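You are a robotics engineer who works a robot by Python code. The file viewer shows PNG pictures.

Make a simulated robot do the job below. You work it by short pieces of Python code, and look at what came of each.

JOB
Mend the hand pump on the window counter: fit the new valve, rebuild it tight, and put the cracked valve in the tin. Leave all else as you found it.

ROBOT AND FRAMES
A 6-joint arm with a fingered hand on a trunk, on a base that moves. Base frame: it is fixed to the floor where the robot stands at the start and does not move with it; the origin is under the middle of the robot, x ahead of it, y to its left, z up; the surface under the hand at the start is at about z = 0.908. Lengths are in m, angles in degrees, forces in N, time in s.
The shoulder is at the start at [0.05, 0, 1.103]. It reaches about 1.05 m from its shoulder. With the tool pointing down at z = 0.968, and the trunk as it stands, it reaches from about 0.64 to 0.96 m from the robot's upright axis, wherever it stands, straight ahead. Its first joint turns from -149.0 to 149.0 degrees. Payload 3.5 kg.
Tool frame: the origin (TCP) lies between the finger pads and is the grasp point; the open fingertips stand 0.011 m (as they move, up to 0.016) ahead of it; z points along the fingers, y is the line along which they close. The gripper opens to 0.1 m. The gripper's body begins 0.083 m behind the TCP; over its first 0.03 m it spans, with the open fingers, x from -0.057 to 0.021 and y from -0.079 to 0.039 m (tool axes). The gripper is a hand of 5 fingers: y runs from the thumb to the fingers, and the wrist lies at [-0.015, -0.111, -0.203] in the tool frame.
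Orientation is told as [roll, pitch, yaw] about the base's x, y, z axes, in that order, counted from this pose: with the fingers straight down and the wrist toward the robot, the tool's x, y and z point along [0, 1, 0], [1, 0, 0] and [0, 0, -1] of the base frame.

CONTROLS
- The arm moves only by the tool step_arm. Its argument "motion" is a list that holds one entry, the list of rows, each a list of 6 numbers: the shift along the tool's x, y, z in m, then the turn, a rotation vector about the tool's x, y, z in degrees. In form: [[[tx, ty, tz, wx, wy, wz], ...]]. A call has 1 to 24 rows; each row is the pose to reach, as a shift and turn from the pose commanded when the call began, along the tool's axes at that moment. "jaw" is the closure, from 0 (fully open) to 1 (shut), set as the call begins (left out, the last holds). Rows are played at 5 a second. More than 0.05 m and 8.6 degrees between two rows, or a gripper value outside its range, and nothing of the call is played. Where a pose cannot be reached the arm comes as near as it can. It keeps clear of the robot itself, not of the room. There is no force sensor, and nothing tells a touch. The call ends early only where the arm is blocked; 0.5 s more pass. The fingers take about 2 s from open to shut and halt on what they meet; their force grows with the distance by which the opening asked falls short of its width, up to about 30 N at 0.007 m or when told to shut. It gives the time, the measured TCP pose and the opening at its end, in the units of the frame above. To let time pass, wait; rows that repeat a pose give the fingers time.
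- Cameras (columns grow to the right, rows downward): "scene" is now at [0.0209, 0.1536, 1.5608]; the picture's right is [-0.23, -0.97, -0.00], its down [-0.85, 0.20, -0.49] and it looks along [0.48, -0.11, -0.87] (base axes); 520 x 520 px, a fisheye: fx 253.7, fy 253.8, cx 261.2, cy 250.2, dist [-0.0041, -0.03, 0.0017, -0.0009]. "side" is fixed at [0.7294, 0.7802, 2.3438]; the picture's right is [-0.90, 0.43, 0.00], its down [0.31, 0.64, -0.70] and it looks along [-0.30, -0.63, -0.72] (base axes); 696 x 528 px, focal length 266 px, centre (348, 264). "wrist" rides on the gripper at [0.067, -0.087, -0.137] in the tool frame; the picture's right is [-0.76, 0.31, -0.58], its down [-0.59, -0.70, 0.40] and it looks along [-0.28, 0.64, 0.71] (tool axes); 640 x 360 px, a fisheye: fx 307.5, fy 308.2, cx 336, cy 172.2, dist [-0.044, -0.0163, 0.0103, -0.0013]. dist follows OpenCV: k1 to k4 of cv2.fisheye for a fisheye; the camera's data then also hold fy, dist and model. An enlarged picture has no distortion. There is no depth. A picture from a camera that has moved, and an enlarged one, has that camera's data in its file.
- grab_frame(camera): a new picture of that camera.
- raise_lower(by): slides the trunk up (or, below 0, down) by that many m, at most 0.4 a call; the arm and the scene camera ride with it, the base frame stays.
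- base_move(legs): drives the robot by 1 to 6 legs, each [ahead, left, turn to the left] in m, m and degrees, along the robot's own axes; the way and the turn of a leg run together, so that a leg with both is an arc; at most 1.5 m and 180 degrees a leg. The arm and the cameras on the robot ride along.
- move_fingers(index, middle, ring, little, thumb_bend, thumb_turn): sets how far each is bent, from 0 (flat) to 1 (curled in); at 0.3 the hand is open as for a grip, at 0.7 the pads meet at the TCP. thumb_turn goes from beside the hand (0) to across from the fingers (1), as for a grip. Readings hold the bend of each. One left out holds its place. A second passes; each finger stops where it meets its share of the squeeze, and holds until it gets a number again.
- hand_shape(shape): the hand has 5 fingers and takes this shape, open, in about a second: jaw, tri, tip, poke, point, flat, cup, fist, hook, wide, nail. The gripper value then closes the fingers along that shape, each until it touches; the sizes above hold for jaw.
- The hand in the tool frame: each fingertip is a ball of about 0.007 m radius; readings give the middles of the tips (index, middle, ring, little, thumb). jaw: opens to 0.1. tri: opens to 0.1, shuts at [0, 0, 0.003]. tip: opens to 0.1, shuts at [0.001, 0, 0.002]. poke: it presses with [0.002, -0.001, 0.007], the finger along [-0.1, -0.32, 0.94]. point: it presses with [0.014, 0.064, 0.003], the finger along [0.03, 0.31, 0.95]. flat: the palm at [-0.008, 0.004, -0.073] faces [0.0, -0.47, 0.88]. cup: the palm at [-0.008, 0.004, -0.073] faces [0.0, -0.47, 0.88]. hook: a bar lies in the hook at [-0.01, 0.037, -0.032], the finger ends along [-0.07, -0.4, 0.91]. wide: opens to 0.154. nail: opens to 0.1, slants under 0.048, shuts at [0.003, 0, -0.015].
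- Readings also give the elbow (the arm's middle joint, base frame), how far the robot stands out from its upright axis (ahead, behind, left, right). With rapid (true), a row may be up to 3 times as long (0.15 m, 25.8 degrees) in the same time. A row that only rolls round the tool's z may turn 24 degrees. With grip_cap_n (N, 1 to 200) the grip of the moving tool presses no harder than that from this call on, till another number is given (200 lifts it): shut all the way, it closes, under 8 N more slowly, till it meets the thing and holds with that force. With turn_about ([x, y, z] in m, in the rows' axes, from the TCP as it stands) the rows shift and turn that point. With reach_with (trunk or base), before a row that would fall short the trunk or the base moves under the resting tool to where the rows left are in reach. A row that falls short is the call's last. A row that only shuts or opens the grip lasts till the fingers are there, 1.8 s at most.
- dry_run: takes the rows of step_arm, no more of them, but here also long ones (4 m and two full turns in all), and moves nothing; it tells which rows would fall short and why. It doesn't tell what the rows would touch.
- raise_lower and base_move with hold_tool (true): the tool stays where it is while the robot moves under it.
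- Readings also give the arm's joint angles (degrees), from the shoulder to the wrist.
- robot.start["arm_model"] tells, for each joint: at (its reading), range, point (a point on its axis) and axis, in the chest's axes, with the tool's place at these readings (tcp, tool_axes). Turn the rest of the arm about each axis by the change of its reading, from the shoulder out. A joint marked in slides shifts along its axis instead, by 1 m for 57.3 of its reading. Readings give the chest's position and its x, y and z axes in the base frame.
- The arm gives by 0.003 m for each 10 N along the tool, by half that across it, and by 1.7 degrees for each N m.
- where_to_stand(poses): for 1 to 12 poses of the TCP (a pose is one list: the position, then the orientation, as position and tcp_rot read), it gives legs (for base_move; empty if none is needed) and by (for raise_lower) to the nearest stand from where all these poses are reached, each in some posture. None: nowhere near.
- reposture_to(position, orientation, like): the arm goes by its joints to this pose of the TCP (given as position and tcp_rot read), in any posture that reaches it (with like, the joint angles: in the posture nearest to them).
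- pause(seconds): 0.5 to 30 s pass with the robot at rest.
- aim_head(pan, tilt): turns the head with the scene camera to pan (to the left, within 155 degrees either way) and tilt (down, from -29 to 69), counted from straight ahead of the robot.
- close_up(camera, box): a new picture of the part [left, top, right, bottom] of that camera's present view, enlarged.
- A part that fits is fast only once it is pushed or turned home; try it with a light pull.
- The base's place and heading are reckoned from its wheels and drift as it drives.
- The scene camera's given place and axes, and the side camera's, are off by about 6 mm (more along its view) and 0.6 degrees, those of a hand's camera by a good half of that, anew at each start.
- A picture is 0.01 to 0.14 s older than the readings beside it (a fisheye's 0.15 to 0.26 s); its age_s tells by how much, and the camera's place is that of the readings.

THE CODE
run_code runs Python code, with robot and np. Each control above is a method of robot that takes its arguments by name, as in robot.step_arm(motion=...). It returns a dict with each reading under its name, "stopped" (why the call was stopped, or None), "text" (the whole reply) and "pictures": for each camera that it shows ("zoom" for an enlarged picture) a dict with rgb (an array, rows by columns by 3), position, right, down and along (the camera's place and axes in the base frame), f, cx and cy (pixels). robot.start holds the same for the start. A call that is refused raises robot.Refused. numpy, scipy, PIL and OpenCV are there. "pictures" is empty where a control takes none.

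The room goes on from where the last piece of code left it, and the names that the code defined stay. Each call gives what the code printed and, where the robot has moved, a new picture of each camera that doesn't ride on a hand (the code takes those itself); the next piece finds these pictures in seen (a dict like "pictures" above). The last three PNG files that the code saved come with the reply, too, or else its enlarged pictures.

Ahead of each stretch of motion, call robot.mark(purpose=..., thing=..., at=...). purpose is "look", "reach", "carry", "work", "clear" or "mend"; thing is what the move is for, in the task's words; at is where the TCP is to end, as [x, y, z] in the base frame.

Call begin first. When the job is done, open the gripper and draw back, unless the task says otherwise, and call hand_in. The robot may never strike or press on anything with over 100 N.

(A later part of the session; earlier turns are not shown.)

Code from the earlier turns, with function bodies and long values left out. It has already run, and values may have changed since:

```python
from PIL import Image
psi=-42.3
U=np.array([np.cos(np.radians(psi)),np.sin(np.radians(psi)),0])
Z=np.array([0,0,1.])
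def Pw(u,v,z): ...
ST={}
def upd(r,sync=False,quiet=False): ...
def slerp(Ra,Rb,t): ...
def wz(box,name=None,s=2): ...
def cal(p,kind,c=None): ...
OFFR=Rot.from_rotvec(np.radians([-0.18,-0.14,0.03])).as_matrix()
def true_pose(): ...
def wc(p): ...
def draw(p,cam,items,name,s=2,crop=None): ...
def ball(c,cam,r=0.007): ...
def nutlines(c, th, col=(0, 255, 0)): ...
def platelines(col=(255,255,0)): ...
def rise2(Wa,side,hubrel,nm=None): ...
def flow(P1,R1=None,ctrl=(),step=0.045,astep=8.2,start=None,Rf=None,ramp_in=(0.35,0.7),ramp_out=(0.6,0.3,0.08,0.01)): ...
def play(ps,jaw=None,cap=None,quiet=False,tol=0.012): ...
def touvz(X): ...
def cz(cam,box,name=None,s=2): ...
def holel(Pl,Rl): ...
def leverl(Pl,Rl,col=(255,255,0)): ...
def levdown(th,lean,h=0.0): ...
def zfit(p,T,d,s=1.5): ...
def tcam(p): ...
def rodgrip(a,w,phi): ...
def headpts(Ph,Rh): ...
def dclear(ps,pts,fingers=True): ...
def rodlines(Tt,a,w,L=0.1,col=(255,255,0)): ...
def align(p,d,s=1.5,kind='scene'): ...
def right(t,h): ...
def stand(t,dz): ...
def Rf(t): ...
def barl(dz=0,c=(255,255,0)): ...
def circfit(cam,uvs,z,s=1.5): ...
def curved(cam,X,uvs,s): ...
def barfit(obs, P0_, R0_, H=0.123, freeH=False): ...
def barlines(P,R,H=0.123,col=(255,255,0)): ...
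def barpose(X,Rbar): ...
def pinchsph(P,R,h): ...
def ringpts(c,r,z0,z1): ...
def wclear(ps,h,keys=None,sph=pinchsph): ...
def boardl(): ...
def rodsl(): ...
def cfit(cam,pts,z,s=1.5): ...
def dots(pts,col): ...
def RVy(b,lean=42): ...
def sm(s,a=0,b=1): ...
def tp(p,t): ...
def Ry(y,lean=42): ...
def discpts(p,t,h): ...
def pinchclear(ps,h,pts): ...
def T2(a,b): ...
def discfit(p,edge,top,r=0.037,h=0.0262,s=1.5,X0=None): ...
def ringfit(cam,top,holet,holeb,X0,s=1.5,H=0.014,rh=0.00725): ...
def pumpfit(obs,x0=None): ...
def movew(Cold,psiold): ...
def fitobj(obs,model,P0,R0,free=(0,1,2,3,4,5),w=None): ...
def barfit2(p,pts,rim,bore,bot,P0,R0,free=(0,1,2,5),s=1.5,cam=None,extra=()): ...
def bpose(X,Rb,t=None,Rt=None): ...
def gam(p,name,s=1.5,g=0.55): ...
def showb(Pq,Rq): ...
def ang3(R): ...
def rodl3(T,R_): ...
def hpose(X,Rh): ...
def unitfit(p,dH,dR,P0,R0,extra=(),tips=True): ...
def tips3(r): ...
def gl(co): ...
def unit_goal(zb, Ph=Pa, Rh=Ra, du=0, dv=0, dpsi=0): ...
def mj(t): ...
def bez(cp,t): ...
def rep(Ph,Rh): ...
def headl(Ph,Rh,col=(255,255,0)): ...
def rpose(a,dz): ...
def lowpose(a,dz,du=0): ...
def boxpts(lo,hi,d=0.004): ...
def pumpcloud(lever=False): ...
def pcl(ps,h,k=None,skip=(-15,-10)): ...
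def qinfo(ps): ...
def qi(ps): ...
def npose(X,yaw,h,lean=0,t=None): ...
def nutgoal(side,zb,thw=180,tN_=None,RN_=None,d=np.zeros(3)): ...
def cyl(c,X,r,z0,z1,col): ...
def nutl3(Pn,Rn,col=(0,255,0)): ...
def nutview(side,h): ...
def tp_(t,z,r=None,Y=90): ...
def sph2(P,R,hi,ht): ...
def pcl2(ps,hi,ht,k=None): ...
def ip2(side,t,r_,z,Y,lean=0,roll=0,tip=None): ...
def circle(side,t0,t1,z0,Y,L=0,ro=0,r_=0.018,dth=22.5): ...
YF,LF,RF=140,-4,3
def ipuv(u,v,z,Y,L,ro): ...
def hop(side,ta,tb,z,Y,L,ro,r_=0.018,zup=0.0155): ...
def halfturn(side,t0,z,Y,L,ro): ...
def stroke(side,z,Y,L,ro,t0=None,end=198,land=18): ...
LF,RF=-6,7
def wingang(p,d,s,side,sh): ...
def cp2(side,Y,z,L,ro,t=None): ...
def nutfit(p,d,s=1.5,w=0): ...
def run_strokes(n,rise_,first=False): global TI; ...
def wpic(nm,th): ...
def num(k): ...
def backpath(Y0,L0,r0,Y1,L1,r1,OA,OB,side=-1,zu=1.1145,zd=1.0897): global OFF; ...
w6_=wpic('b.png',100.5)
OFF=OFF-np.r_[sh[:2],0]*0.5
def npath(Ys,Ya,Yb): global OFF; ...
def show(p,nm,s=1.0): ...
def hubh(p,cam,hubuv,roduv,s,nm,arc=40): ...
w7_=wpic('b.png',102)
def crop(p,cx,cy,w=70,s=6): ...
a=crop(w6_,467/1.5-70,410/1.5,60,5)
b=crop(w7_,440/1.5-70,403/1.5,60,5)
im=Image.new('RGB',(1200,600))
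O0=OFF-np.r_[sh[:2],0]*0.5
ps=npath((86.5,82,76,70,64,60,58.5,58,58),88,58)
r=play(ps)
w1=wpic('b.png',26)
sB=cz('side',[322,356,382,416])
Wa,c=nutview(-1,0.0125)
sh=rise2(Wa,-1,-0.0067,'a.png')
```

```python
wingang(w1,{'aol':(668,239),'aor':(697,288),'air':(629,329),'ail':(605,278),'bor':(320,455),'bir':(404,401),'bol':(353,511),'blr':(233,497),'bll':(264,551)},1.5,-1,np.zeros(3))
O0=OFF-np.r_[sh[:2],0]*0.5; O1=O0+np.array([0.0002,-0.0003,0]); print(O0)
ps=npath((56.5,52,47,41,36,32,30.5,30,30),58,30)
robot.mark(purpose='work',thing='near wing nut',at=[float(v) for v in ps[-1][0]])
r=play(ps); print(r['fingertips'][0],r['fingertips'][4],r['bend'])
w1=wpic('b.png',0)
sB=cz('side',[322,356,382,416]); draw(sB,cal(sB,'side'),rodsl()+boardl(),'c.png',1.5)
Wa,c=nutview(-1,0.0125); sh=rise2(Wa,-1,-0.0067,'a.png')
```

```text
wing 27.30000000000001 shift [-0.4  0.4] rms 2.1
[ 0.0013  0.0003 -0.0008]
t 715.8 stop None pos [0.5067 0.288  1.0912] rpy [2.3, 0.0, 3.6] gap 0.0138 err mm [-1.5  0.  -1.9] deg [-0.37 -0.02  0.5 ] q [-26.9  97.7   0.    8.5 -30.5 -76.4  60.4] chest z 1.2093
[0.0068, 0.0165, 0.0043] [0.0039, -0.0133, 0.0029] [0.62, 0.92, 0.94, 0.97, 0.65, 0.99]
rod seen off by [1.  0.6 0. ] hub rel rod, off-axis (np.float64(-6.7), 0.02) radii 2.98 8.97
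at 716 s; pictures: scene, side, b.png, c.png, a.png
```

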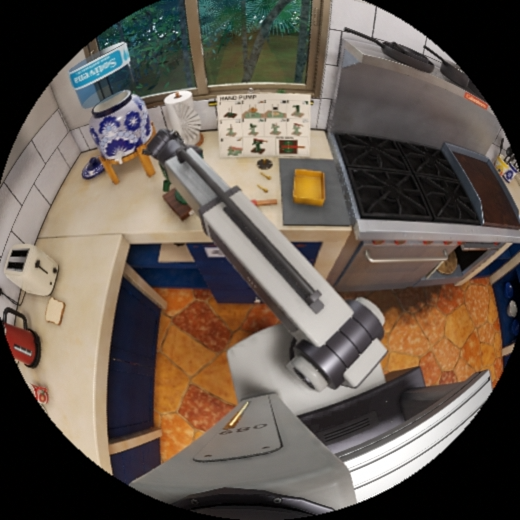

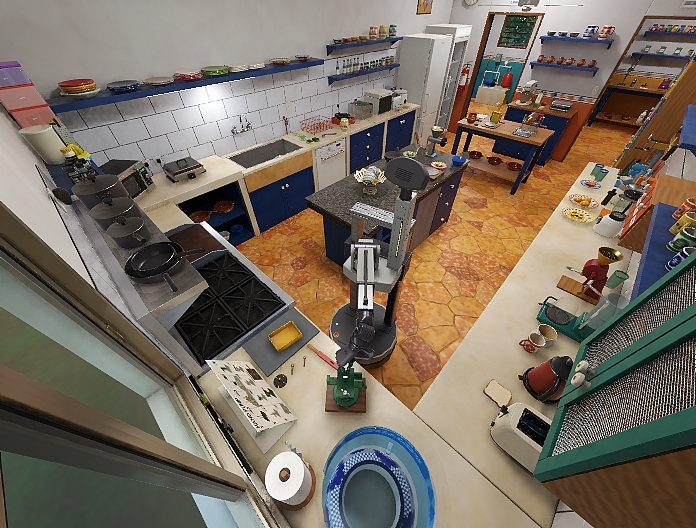

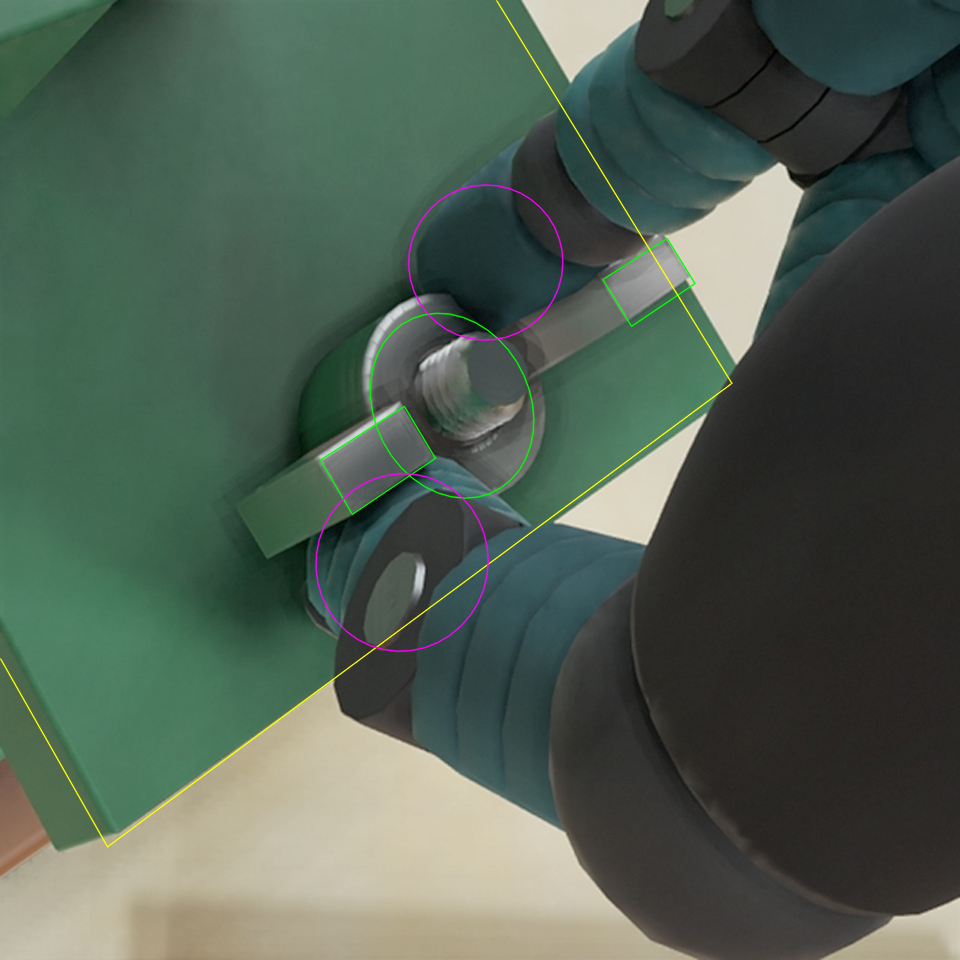

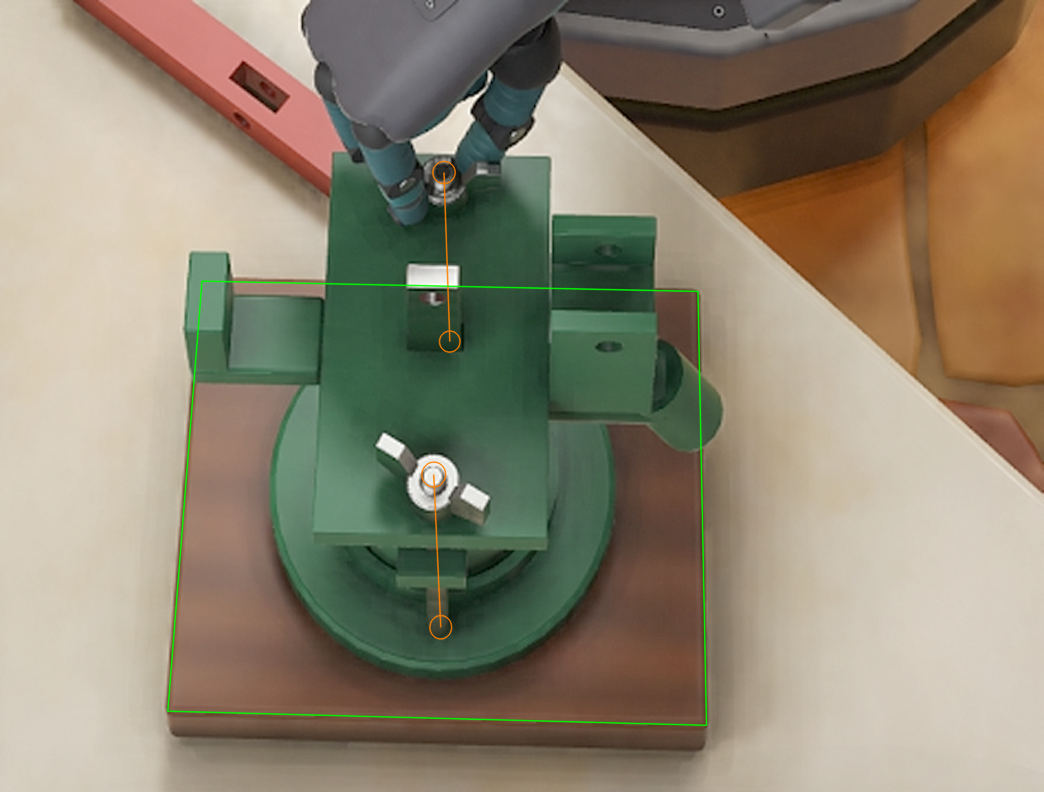

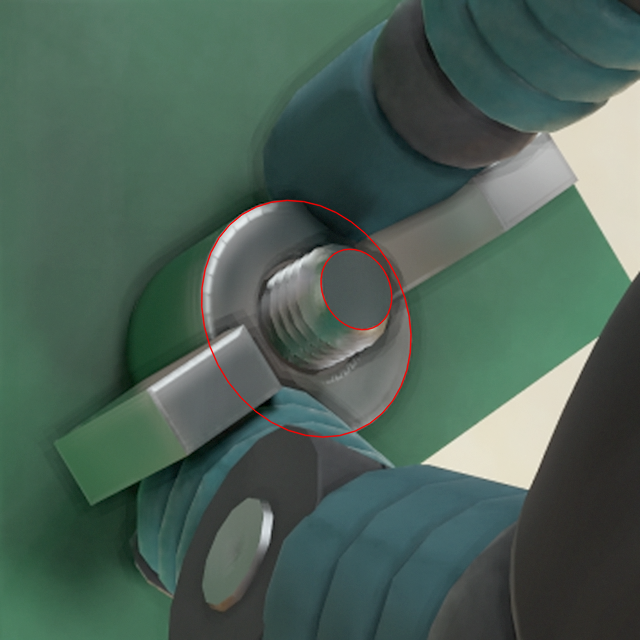

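```python
A,RA=ST['P'].copy(),ST['R'].copy(); OA=OFF.copy()
OFF=np.array([-0.0003,0.0025,-0.0012]); TI=np.array([0.0063,0.030,0.004])
zf=1.0983
gL=ip2(1,25,0.0185,1.1135,YF,LF,RF)
up=[(A+Z*0.004,RA),(A+Z*0.014,RA),(A+Z*0.028,RA)]
ps=up+flow(gL[0],gL[1],ctrl=[A+Z*0.085+U*0.01,np.r_[(A[:2]+gL[0][:2])/2+U[:2]*0.02,1.18],gL[0]+Z*0.06],start=up[-1],ramp_in=(0.7,))
print(len(ps),qi(ps),[pcl2([p_],0.033,0.022)[0] for p_ in ps])
```

```text
20 ok q4 17 j6 -81 j7 -66..60 [27, 27, 27, 25, 20, 20, 23, 28, 32, 37, 35, 34, 35, 36, 34, 25, 20, 18, 17, 17]
at 716 s; pictures: none, as the robot has not moved
```

```python
robot.mark(purpose='reach',thing='far wing nut',at=[float(v) for v in gL[0]])
r=upd(robot.move_fingers(index=0.555,thumb_bend=0.605,thumb_turn=0.955),quiet=True); print(r['fingertips'][0],r['fingertips'][4],r['bend'])
w=wz([260,170,390,300]); w['T']=(A+OA,OFFR@RA); gam(w,'c.png',1.2)
r=play(ps); print(r['fingertips'][0],r['fingertips'][4],r['bend'])
Wa,c=nutview(1,0.0135); sh=rise2(Wa,1,-0.0054,'a.png')
wW=wz([250,160,400,310]); wW['T']=true_pose(); P,R=true_pose(); c=wc(wW)
draw(wW,c,nutlines(Pw(0,0.0516,1.0798)+sh,psi-28.5)+platelines()+[(ball(P+R@t,c),(255,0,255)) for t in wW['tips'][[0,4]]],'b.png',1.5)
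```

```text
[0.0062, 0.0318, 0.0053] [0.0055, -0.0205, 0.0038] [0.48, 0.92, 0.94, 0.97, 0.62, 0.98]
t 721.3 stop None pos [0.5931 0.3605 1.1219] rpy [-6.0, 7.0, 112.8] gap 0.0397 err mm [ 1.8  2.3 -1.2] deg [-0.05  0.03  0.43] q [-13.1  99.4   0.   17.1  25.1 -81.8 -67. ] chest z 1.2088
[0.0054, 0.0326, 0.0054] [0.0058, -0.022, 0.0038] [0.48, 0.92, 0.94, 0.97, 0.6, 0.98]
rod seen off by [-0.6 -1.2  0. ] hub rel rod, off-axis (np.float64(-5.55), 0.01) radii 2.93 8.95
at 721 s; pictures: scene, side, c.png, a.png, b.png
```

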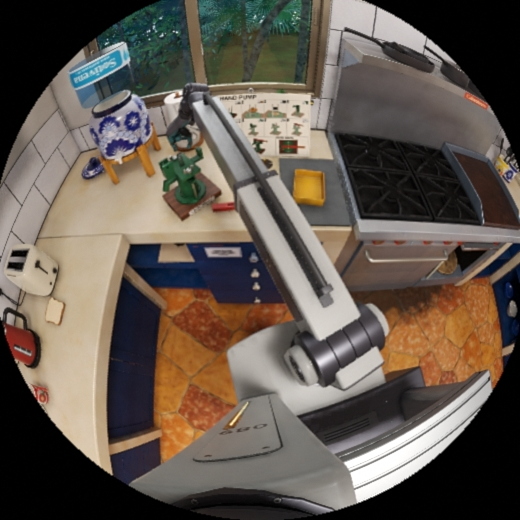

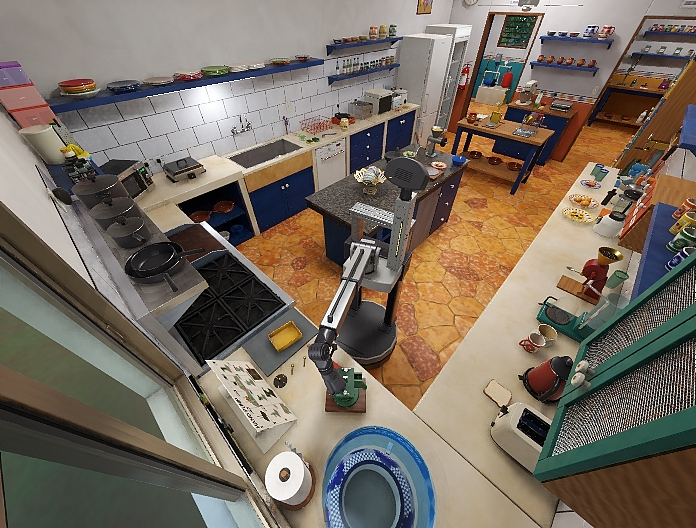

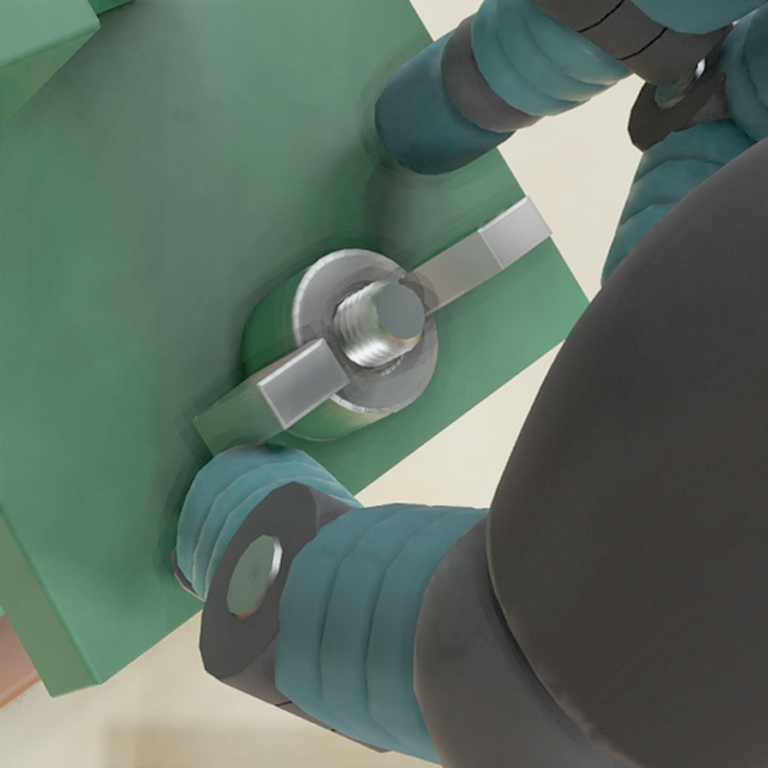

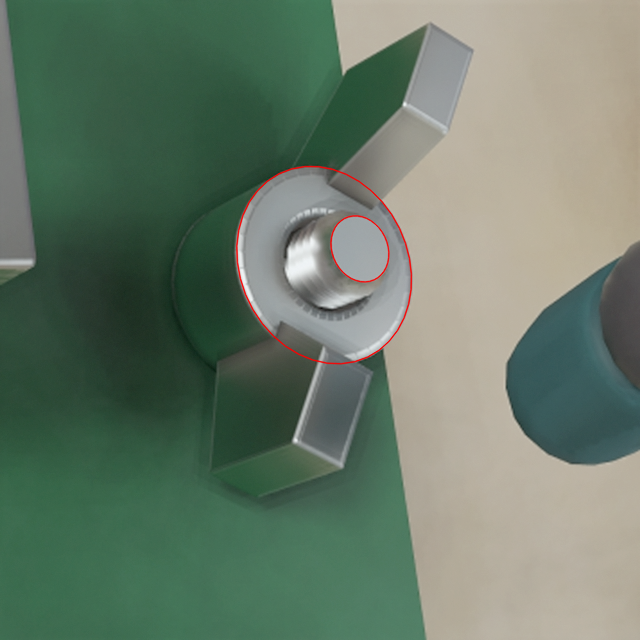

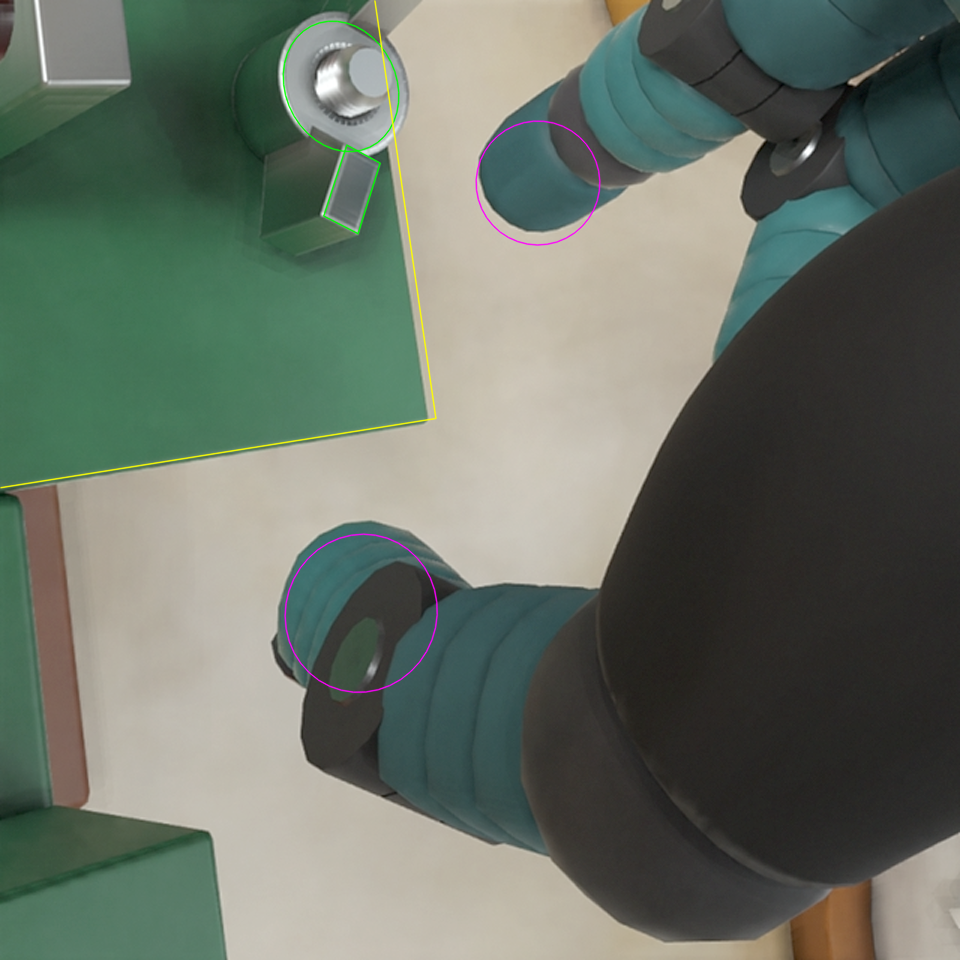

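```python
OFF=OFF-np.r_[sh[:2],0]*0.6; TI=np.array([0.0056,0.0325,0.005])
z=1.0978
ps=[ip2(1,24,0.0185,1.108,YF,LF,RF),ip2(1,20,0.018,z+0.002,YF,LF,RF)]+circle(1,20,YF-194,z,YF,LF,RF,dth=19)+[ip2(1,YF-194,0.018,z+0.001,YF,LF,RF)]+hop(1,YF-194,YF+18,z,YF,LF,RF)+[ip2(1,YF+16,0.018,z,YF,LF,RF)]
print(len(ps),qi(ps),pcl2(ps,TI[1],0.022))
robot.mark(purpose='work',thing='far wing nut',at=[float(v) for v in ps[-1][0]])
r=play(ps); print(r['fingertips'][0],r['fingertips'][4],r['bend'])
Wa,c=nutview(1,0.0135); sh=rise2(Wa,1,-0.0057,'a.png')
wW=wz([250,160,400,310]); wW['T']=true_pose(); P,R=true_pose(); c=wc(wW)
draw(wW,c,nutlines(Pw(0,0.0516,1.0798)+sh,psi+95)+platelines()+[(ball(P+R@t,c),(255,0,255)) for t in wW['tips'][[0,4]]],'b.png',1.5)
sB=cz('side',[322,356,382,416]); draw(sB,cal(sB,'side'),rodsl()+boardl(),'c.png',1.5)
```

```text
14 ok q4 17 j6 -82 j7 -67..-64 (9, 2, 6)
t 724.4 stop None pos [0.5596 0.3717 1.1078] rpy [-5.9, 7.0, 112.7] gap 0.043 err mm [-1.4  1.8 -0.8] deg [-0.09  0.12  0.32] q [-15.4  98.5   0.   16.3  24.5 -80.  -65.2] chest z 1.2088
[0.0074, 0.0361, 0.0041] [0.0058, -0.022, 0.0038] [0.45, 0.92, 0.94, 0.97, 0.6, 0.98]
rod seen off by [0.2 0.4 0. ] hub rel rod, off-axis (np.float64(-5.79), 0.02) radii 2.93 8.86
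at 724 s; pictures: scene, side, a.png, b.png, c.png
```

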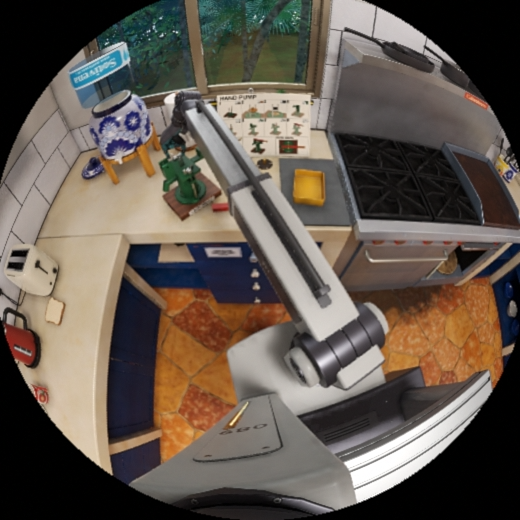

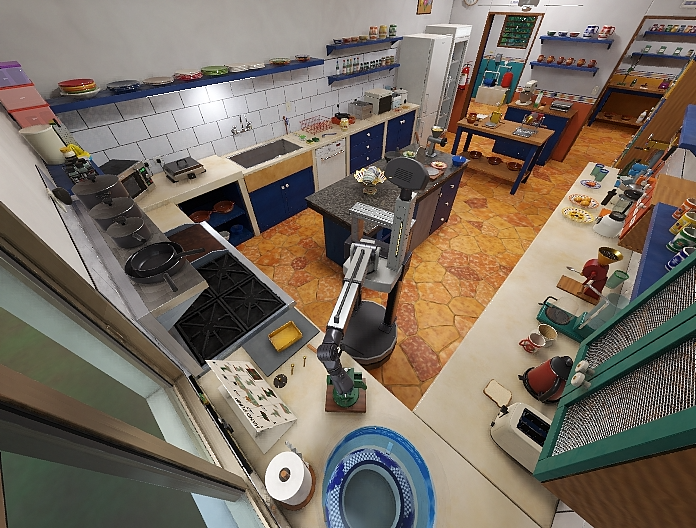

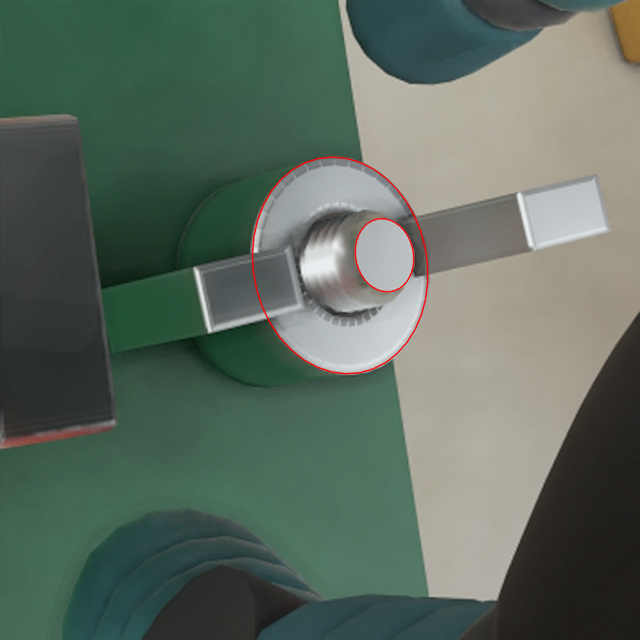

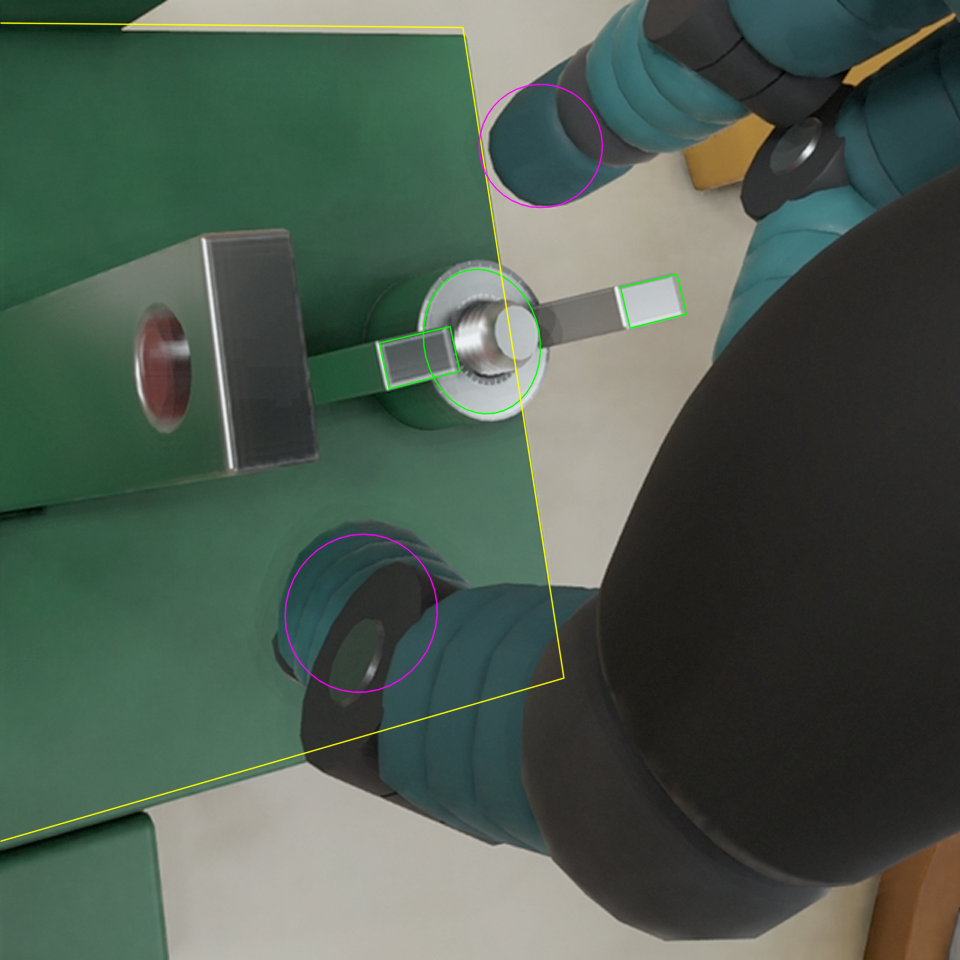

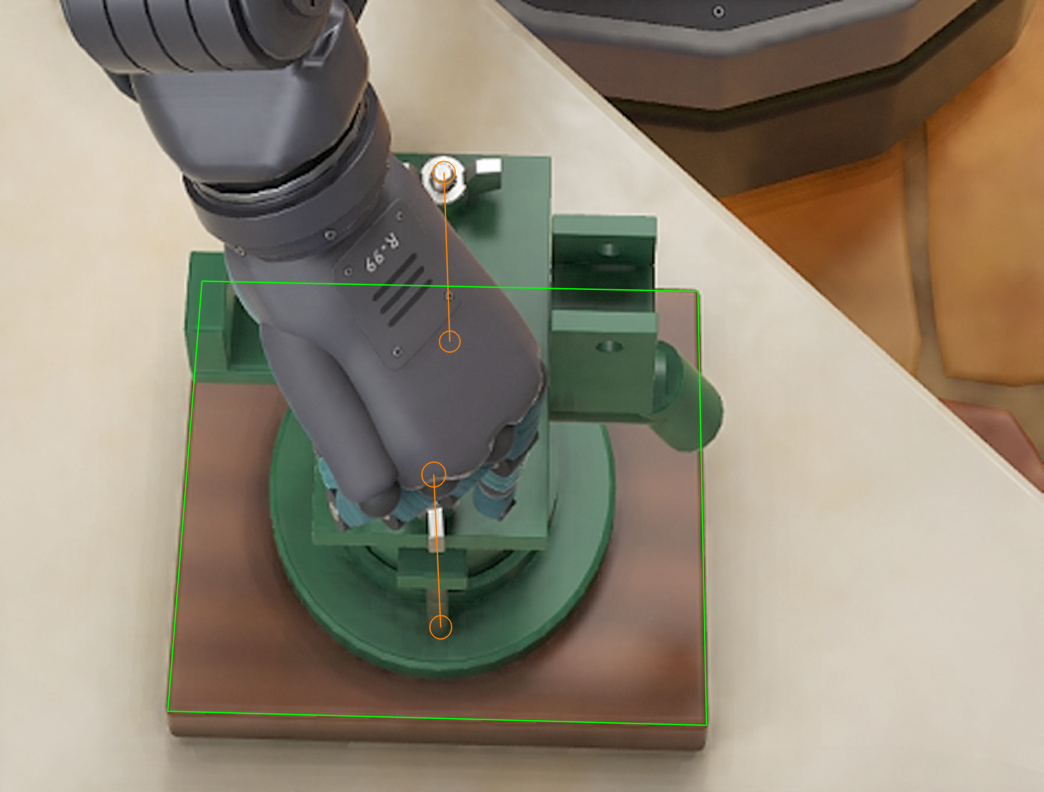

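```python
OFF=OFF-np.r_[sh[:2],0]*0.7
def fL(Y): return np.interp(Y,[8,40,70,110,140],[-6,-7,-6,-4,-6])
def fR(Y): return np.interp(Y,[90,130],[0,3])
for Y in (135,128,115,100,85,70,55,40,25,8): print(Y,pcl2([cp2(1,Y,1.0895,fL(Y),fR(Y))],0.016,0.014),qi([cp2(1,Y,1.0895,fL(Y),fR(Y))]))
g=cp2(1,131,1.0897,fL(131),fR(131)); print(touvz(g[0]),touvz(ST['P']),pcl2([g],0.036,0.022))
A,RA=ST['P'].copy(),ST['R'].copy()
ps=[(A+(g[0]-A)*t,slerp(RA,g[1],t)) for t in (0.15,0.45,0.78,0.95,1,1)]
print(pcl2(ps,0.036,0.022))
for P,R in (ps[0],ps[-1]): print([touvz(P+OFF+R@np.array(t)) for t in (r['fingertips'][0],r['fingertips'][4])])
```

```text
135 (16, 0, 7) ok q4 16 j6 -74 j7 -61..-61
128 (13, 0, 7) ok q4 16 j6 -72 j7 -54..-54
115 (9, 0, 7) ok q4 15 j6 -66 j7 -40..-40
100 (5, 0, 7) ok q4 14 j6 -61 j7 -23..-23
85 (4, 0, 7) ok q4 13 j6 -60 j7 -3..-3
70 (7, 0, 7) ok q4 13 j6 -62 j7 16..16
55 (8, 0, 7) ok q4 14 j6 -69 j7 33..33
40 (6, 0, 7) ok q4 15 j6 -77 j7 48..48
25 (9, 0, 10) ok q4 16 j6 -85 j7 62..62
8 (6, 0, 13) ok q4 18 j6 -95 j7 76..76
[[0.0053 0.0529 1.0948]] [[0.0118 0.0393 1.1086]] (13, 0, 7)
(13, 0, 6)
[array([[-0.0213,  0.0624,  1.0965]]), array([[0.0227, 0.025 , 1.1034]])]
[array([[-0.0245,  0.078 ,  1.0869]]), array([[0.0145, 0.0351, 1.0904]])]
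at 724 s; pictures: none, as the robot has not moved
```

```python
robot.mark(purpose='work',thing='far wing nut',at=[float(v) for v in g[0]])
r=play(ps); print(r['fingertips'][0],r['fingertips'][4],r['bend'])
Wa,c=nutview(1,0.0135); sh=rise2(Wa,1,-0.0058)
if np.linalg.norm(sh)<0.0025:
    r=upd(robot.move_fingers(index=0.668,thumb_bend=0.68,thumb_turn=0.955),quiet=True); print(r['fingertips'][0],r['fingertips'][4],r['bend'])
def wpicf(nm,th):
    w=wz([260,170,390,300]); w['T']=true_pose(); P,R=true_pose(); c=wc(w)
    draw(w,c,nutlines(Pw(0,0.0516,1.0798),psi+th)+platelines()+[(ball(P+R@t,c),(255,0,255)) for t in w['tips'][[0,4]]],nm,1.5); return w
w0=wpicf('a.png',93)
```

```text
t 725.7 stop None pos [0.5612 0.3855 1.0942] rpy [-5.4, 3.1, 104.2] gap 0.043 err mm [-0.2  0.6 -0.6] deg [-0.11 -0.02  0.38] q [-15.7  97.1   0.   15.8  25.  -73.6 -57.7] chest z 1.2088
[0.0074, 0.0361, 0.0041] [0.0058, -0.022, 0.0038] [0.45, 0.92, 0.94, 0.97, 0.6, 0.98]
rod seen off by [-0.8  0.4  0. ] hub rel rod, off-axis (np.float64(-5.76), 0.06) radii 2.94 8.95
[0.0058, 0.0187, 0.0039] [0.0052, -0.0109, 0.002] [0.6, 0.92, 0.94, 0.97, 0.65, 0.99]
at 727 s; pictures: scene, side, a.png
```

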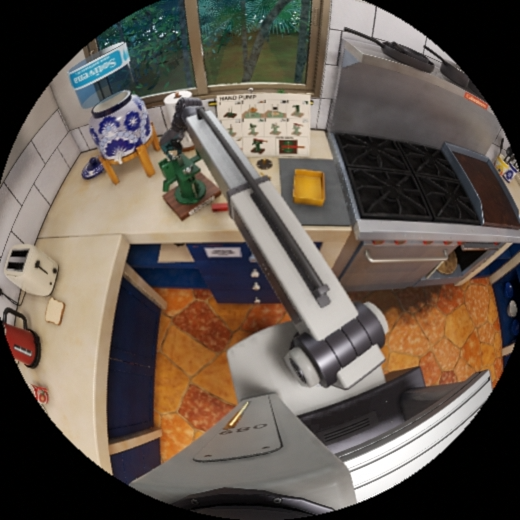

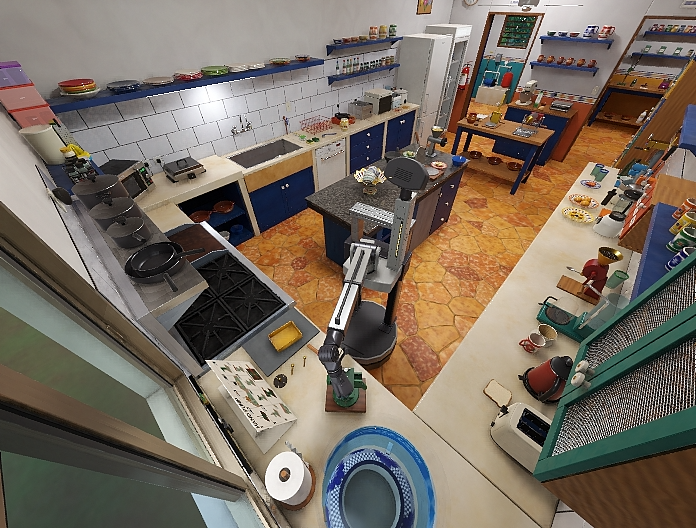

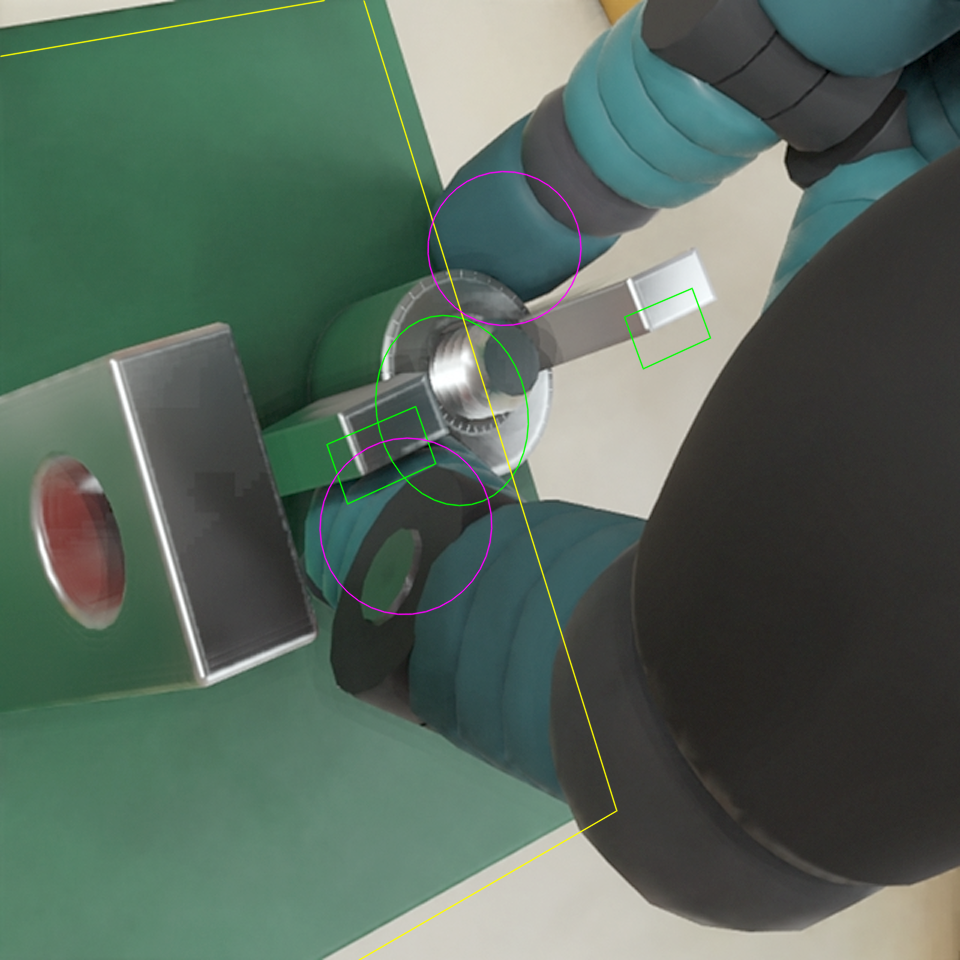

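```python
sB=cz('side',[322,356,382,416]); draw(sB,cal(sB,'side'),rodsl()+boardl(),'c.png',1.5)
Wa,c=nutview(1,0.0135); sh=rise2(Wa,1,-0.0058,'a.png')
print((ST['Pm']-ST['P'])*1000)
```

```text
rod seen off by [-2.4  2.6  0. ] hub rel rod, off-axis (np.float64(-5.95), 0.19) radii 2.96 8.82
[ 0.8093 -2.286  -2.0539]
at 727 s; pictures: c.png, a.png
```

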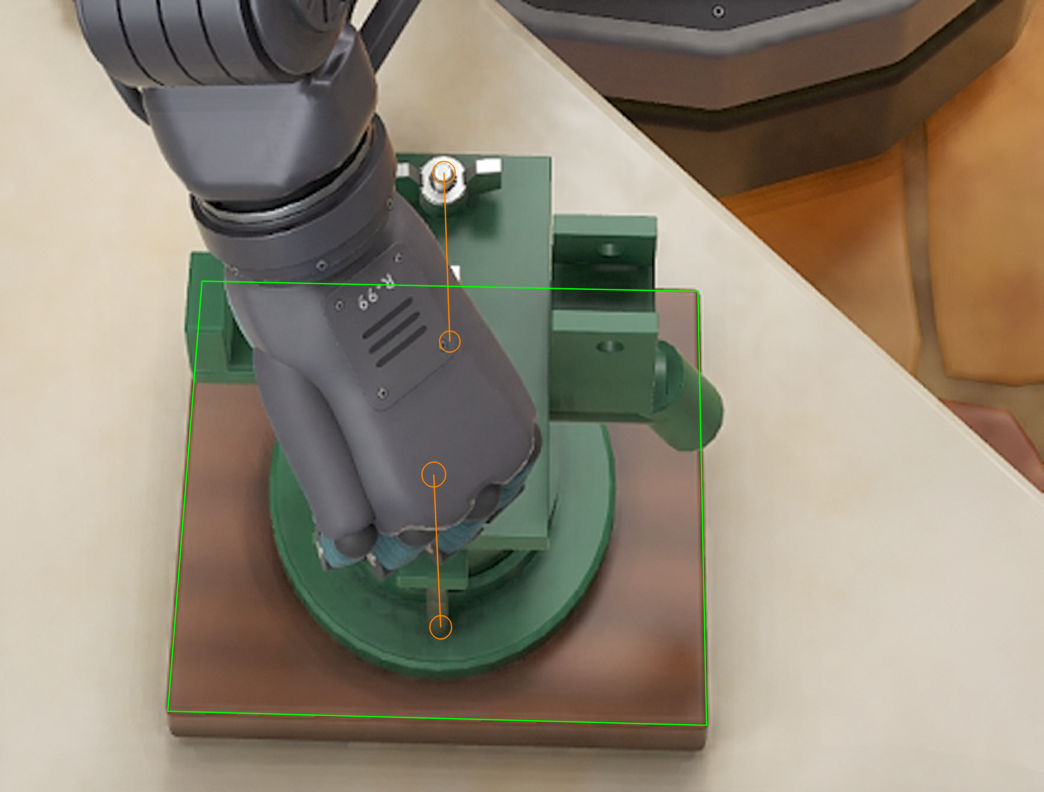

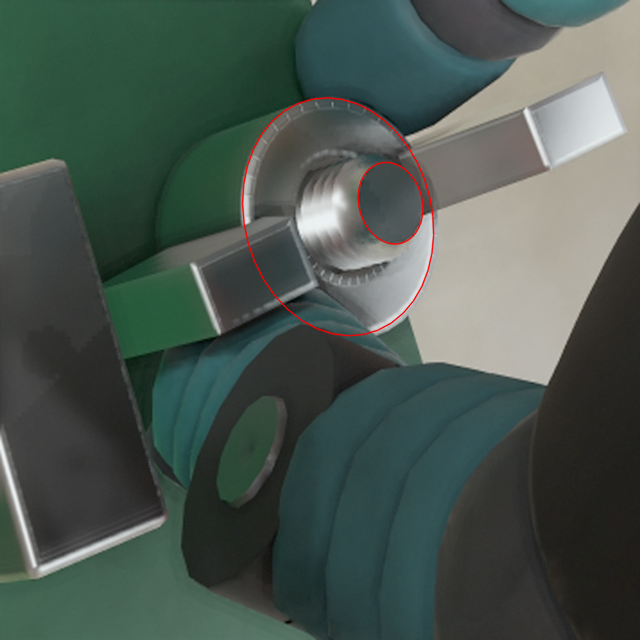

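```python
O0=OFF.copy()+U*0.0004; O1=np.array([0.0012,0.0010,-0.0013]); print(O0)
def fpath(Ys,Ya,Yb,z=1.0897):
    global OFF
    ps=[]
    for Y in Ys:
        OFF=O0+(O1-O0)*np.clip((Ya-Y)/(Ya-Yb),0,1); ps.append(cp2(1,Y,z,fL(Y),fR(Y)))
    return ps
ps=fpath((129,124,117,110,103,96,89,84,81,80,80),131,60)
robot.mark(purpose='work',thing='far wing nut',at=[float(v) for v in ps[-1][0]])
r=play(ps); print(r['fingertips'][0],r['fingertips'][4],r['bend'])
w1=wpicf('b.png',47)
sB=cz('side',[322,356,382,416]); draw(sB,cal(sB,'side'),rodsl()+boardl(),'c.png',1.5)
Wa,c=nutview(1,0.0135); sh=rise2(Wa,1,-0.006,'a.png')
```

```text
[ 0.0005  0.0026 -0.0012]
t 729.2 stop None pos [0.5585 0.3808 1.094 ] rpy [-5.4, 0.2, 53.4] gap 0.0131 err mm [-1.1 -0.5 -0.9] deg [-0.1  0.2  0.3] q [-21.8  97.2   0.   13.   -7.1 -60.7   2.8] chest z 1.2088
[0.0056, 0.0176, 0.0043] [0.0046, -0.0109, 0.0032] [0.61, 0.92, 0.94, 0.97, 0.67, 0.99]
rod seen off by [-0.8  1.8  0. ] hub rel rod, off-axis (np.float64(-5.83), 0.04) radii 2.97 8.96
at 729 s; pictures: scene, side, b.png, c.png, a.png
```

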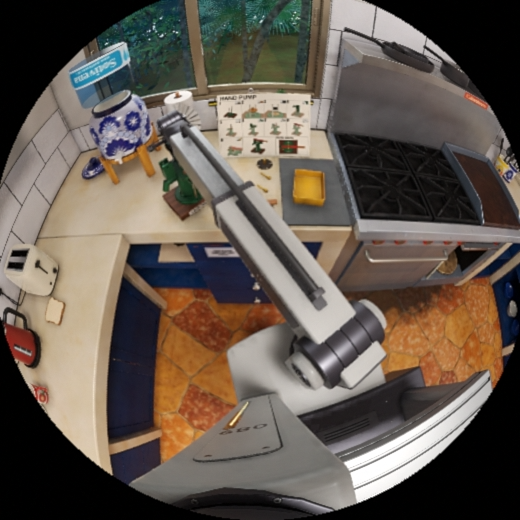

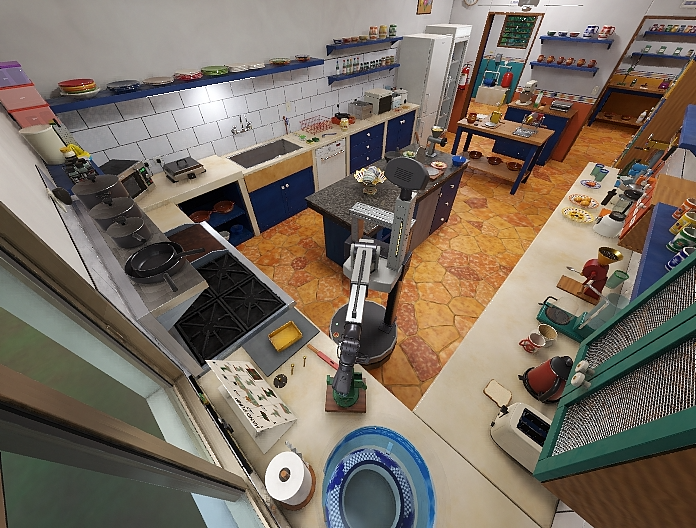

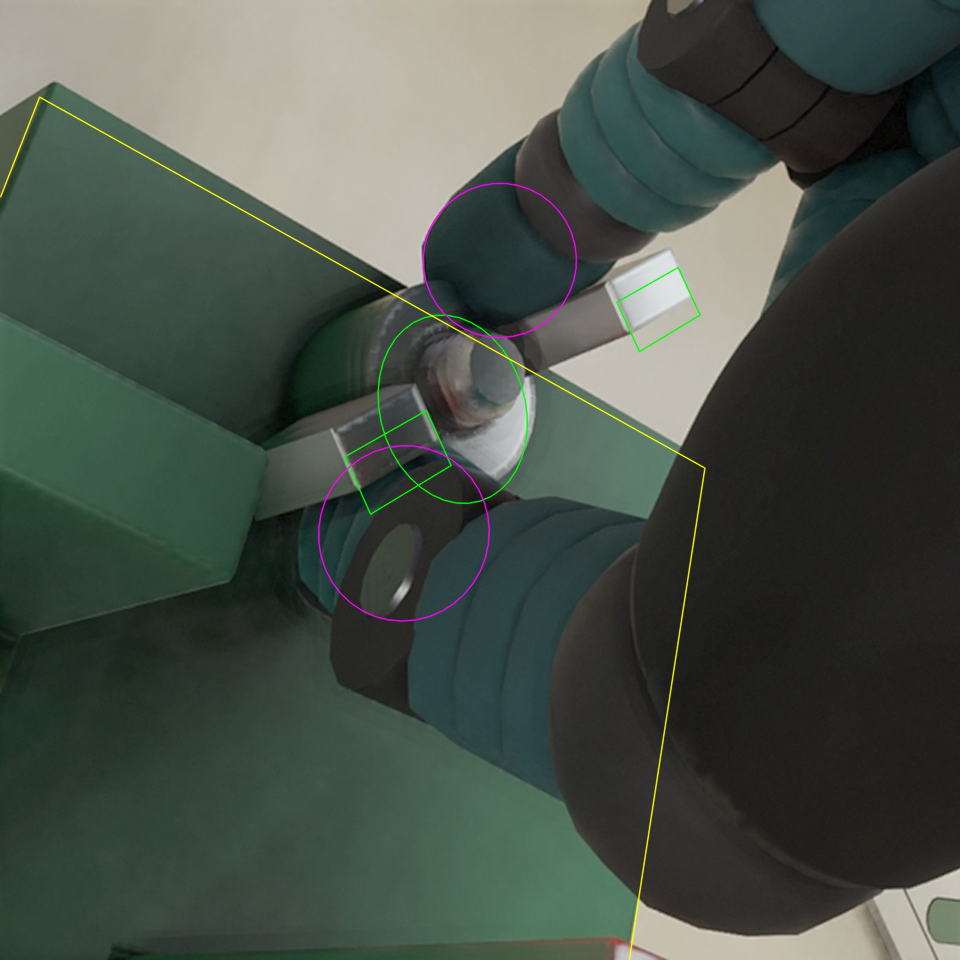

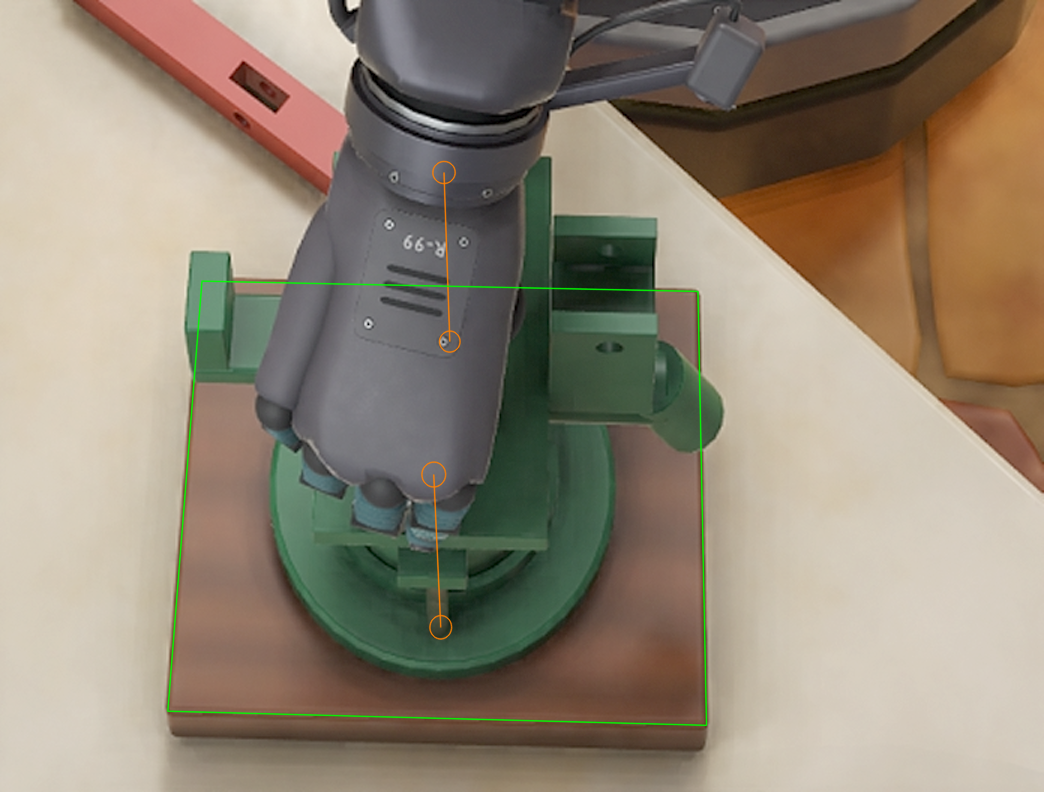

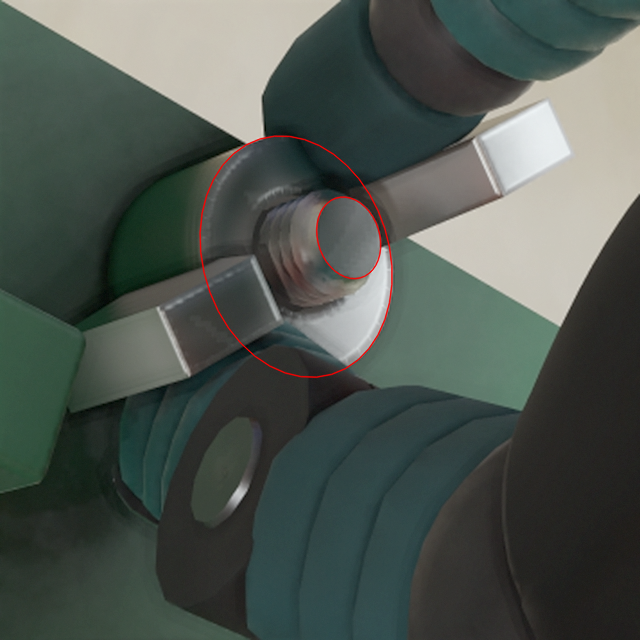

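```python
O0=OFF-np.r_[sh[:2],0]*0.3; O1=np.array([0.0008,-0.0005,-0.0013]); print(O0)
ps=fpath((78,73,66,59,52,45,38,31,24,18,13,10,9,9),80,30,z=1.090)
print(qi(ps),pcl2(ps,0.017,0.012))
robot.mark(purpose='work',thing='far wing nut',at=[float(v) for v in ps[-1][0]])
r=play(ps); print(r['fingertips'][0],r['fingertips'][4],r['bend'])
w1=wpicf('b.png',-22)
sB=cz('side',[322,356,382,416]); draw(sB,cal(sB,'side'),rodsl()+boardl(),'c.png',1.5)
Wa,c=nutview(1,0.0135); sh=rise2(Wa,1,-0.0061,'a.png')
```

```text
[ 0.001   0.0009 -0.0013]
ok q4 18 j6 -95 j7 5..76 (5, 0, 7)
t 732.1 stop None pos [0.5498 0.3818 1.0935] rpy [-6.0, 0.2, -17.5] gap 0.013 err mm [-3.7  0.5 -1.7] deg [0.09 0.18 0.4 ] q [-29.4  96.4   0.   18.1 -37.3 -94.8  75.7] chest z 1.2089
[0.0056, 0.0176, 0.0043] [0.0046, -0.0109, 0.0032] [0.6, 0.92, 0.94, 0.97, 0.68, 0.99]
rod seen off by [2.4 1.4 0. ] hub rel rod, off-axis (np.float64(-6.09), 0.05) radii 2.95 8.98
at 732 s; pictures: scene, side, b.png, c.png, a.png
```

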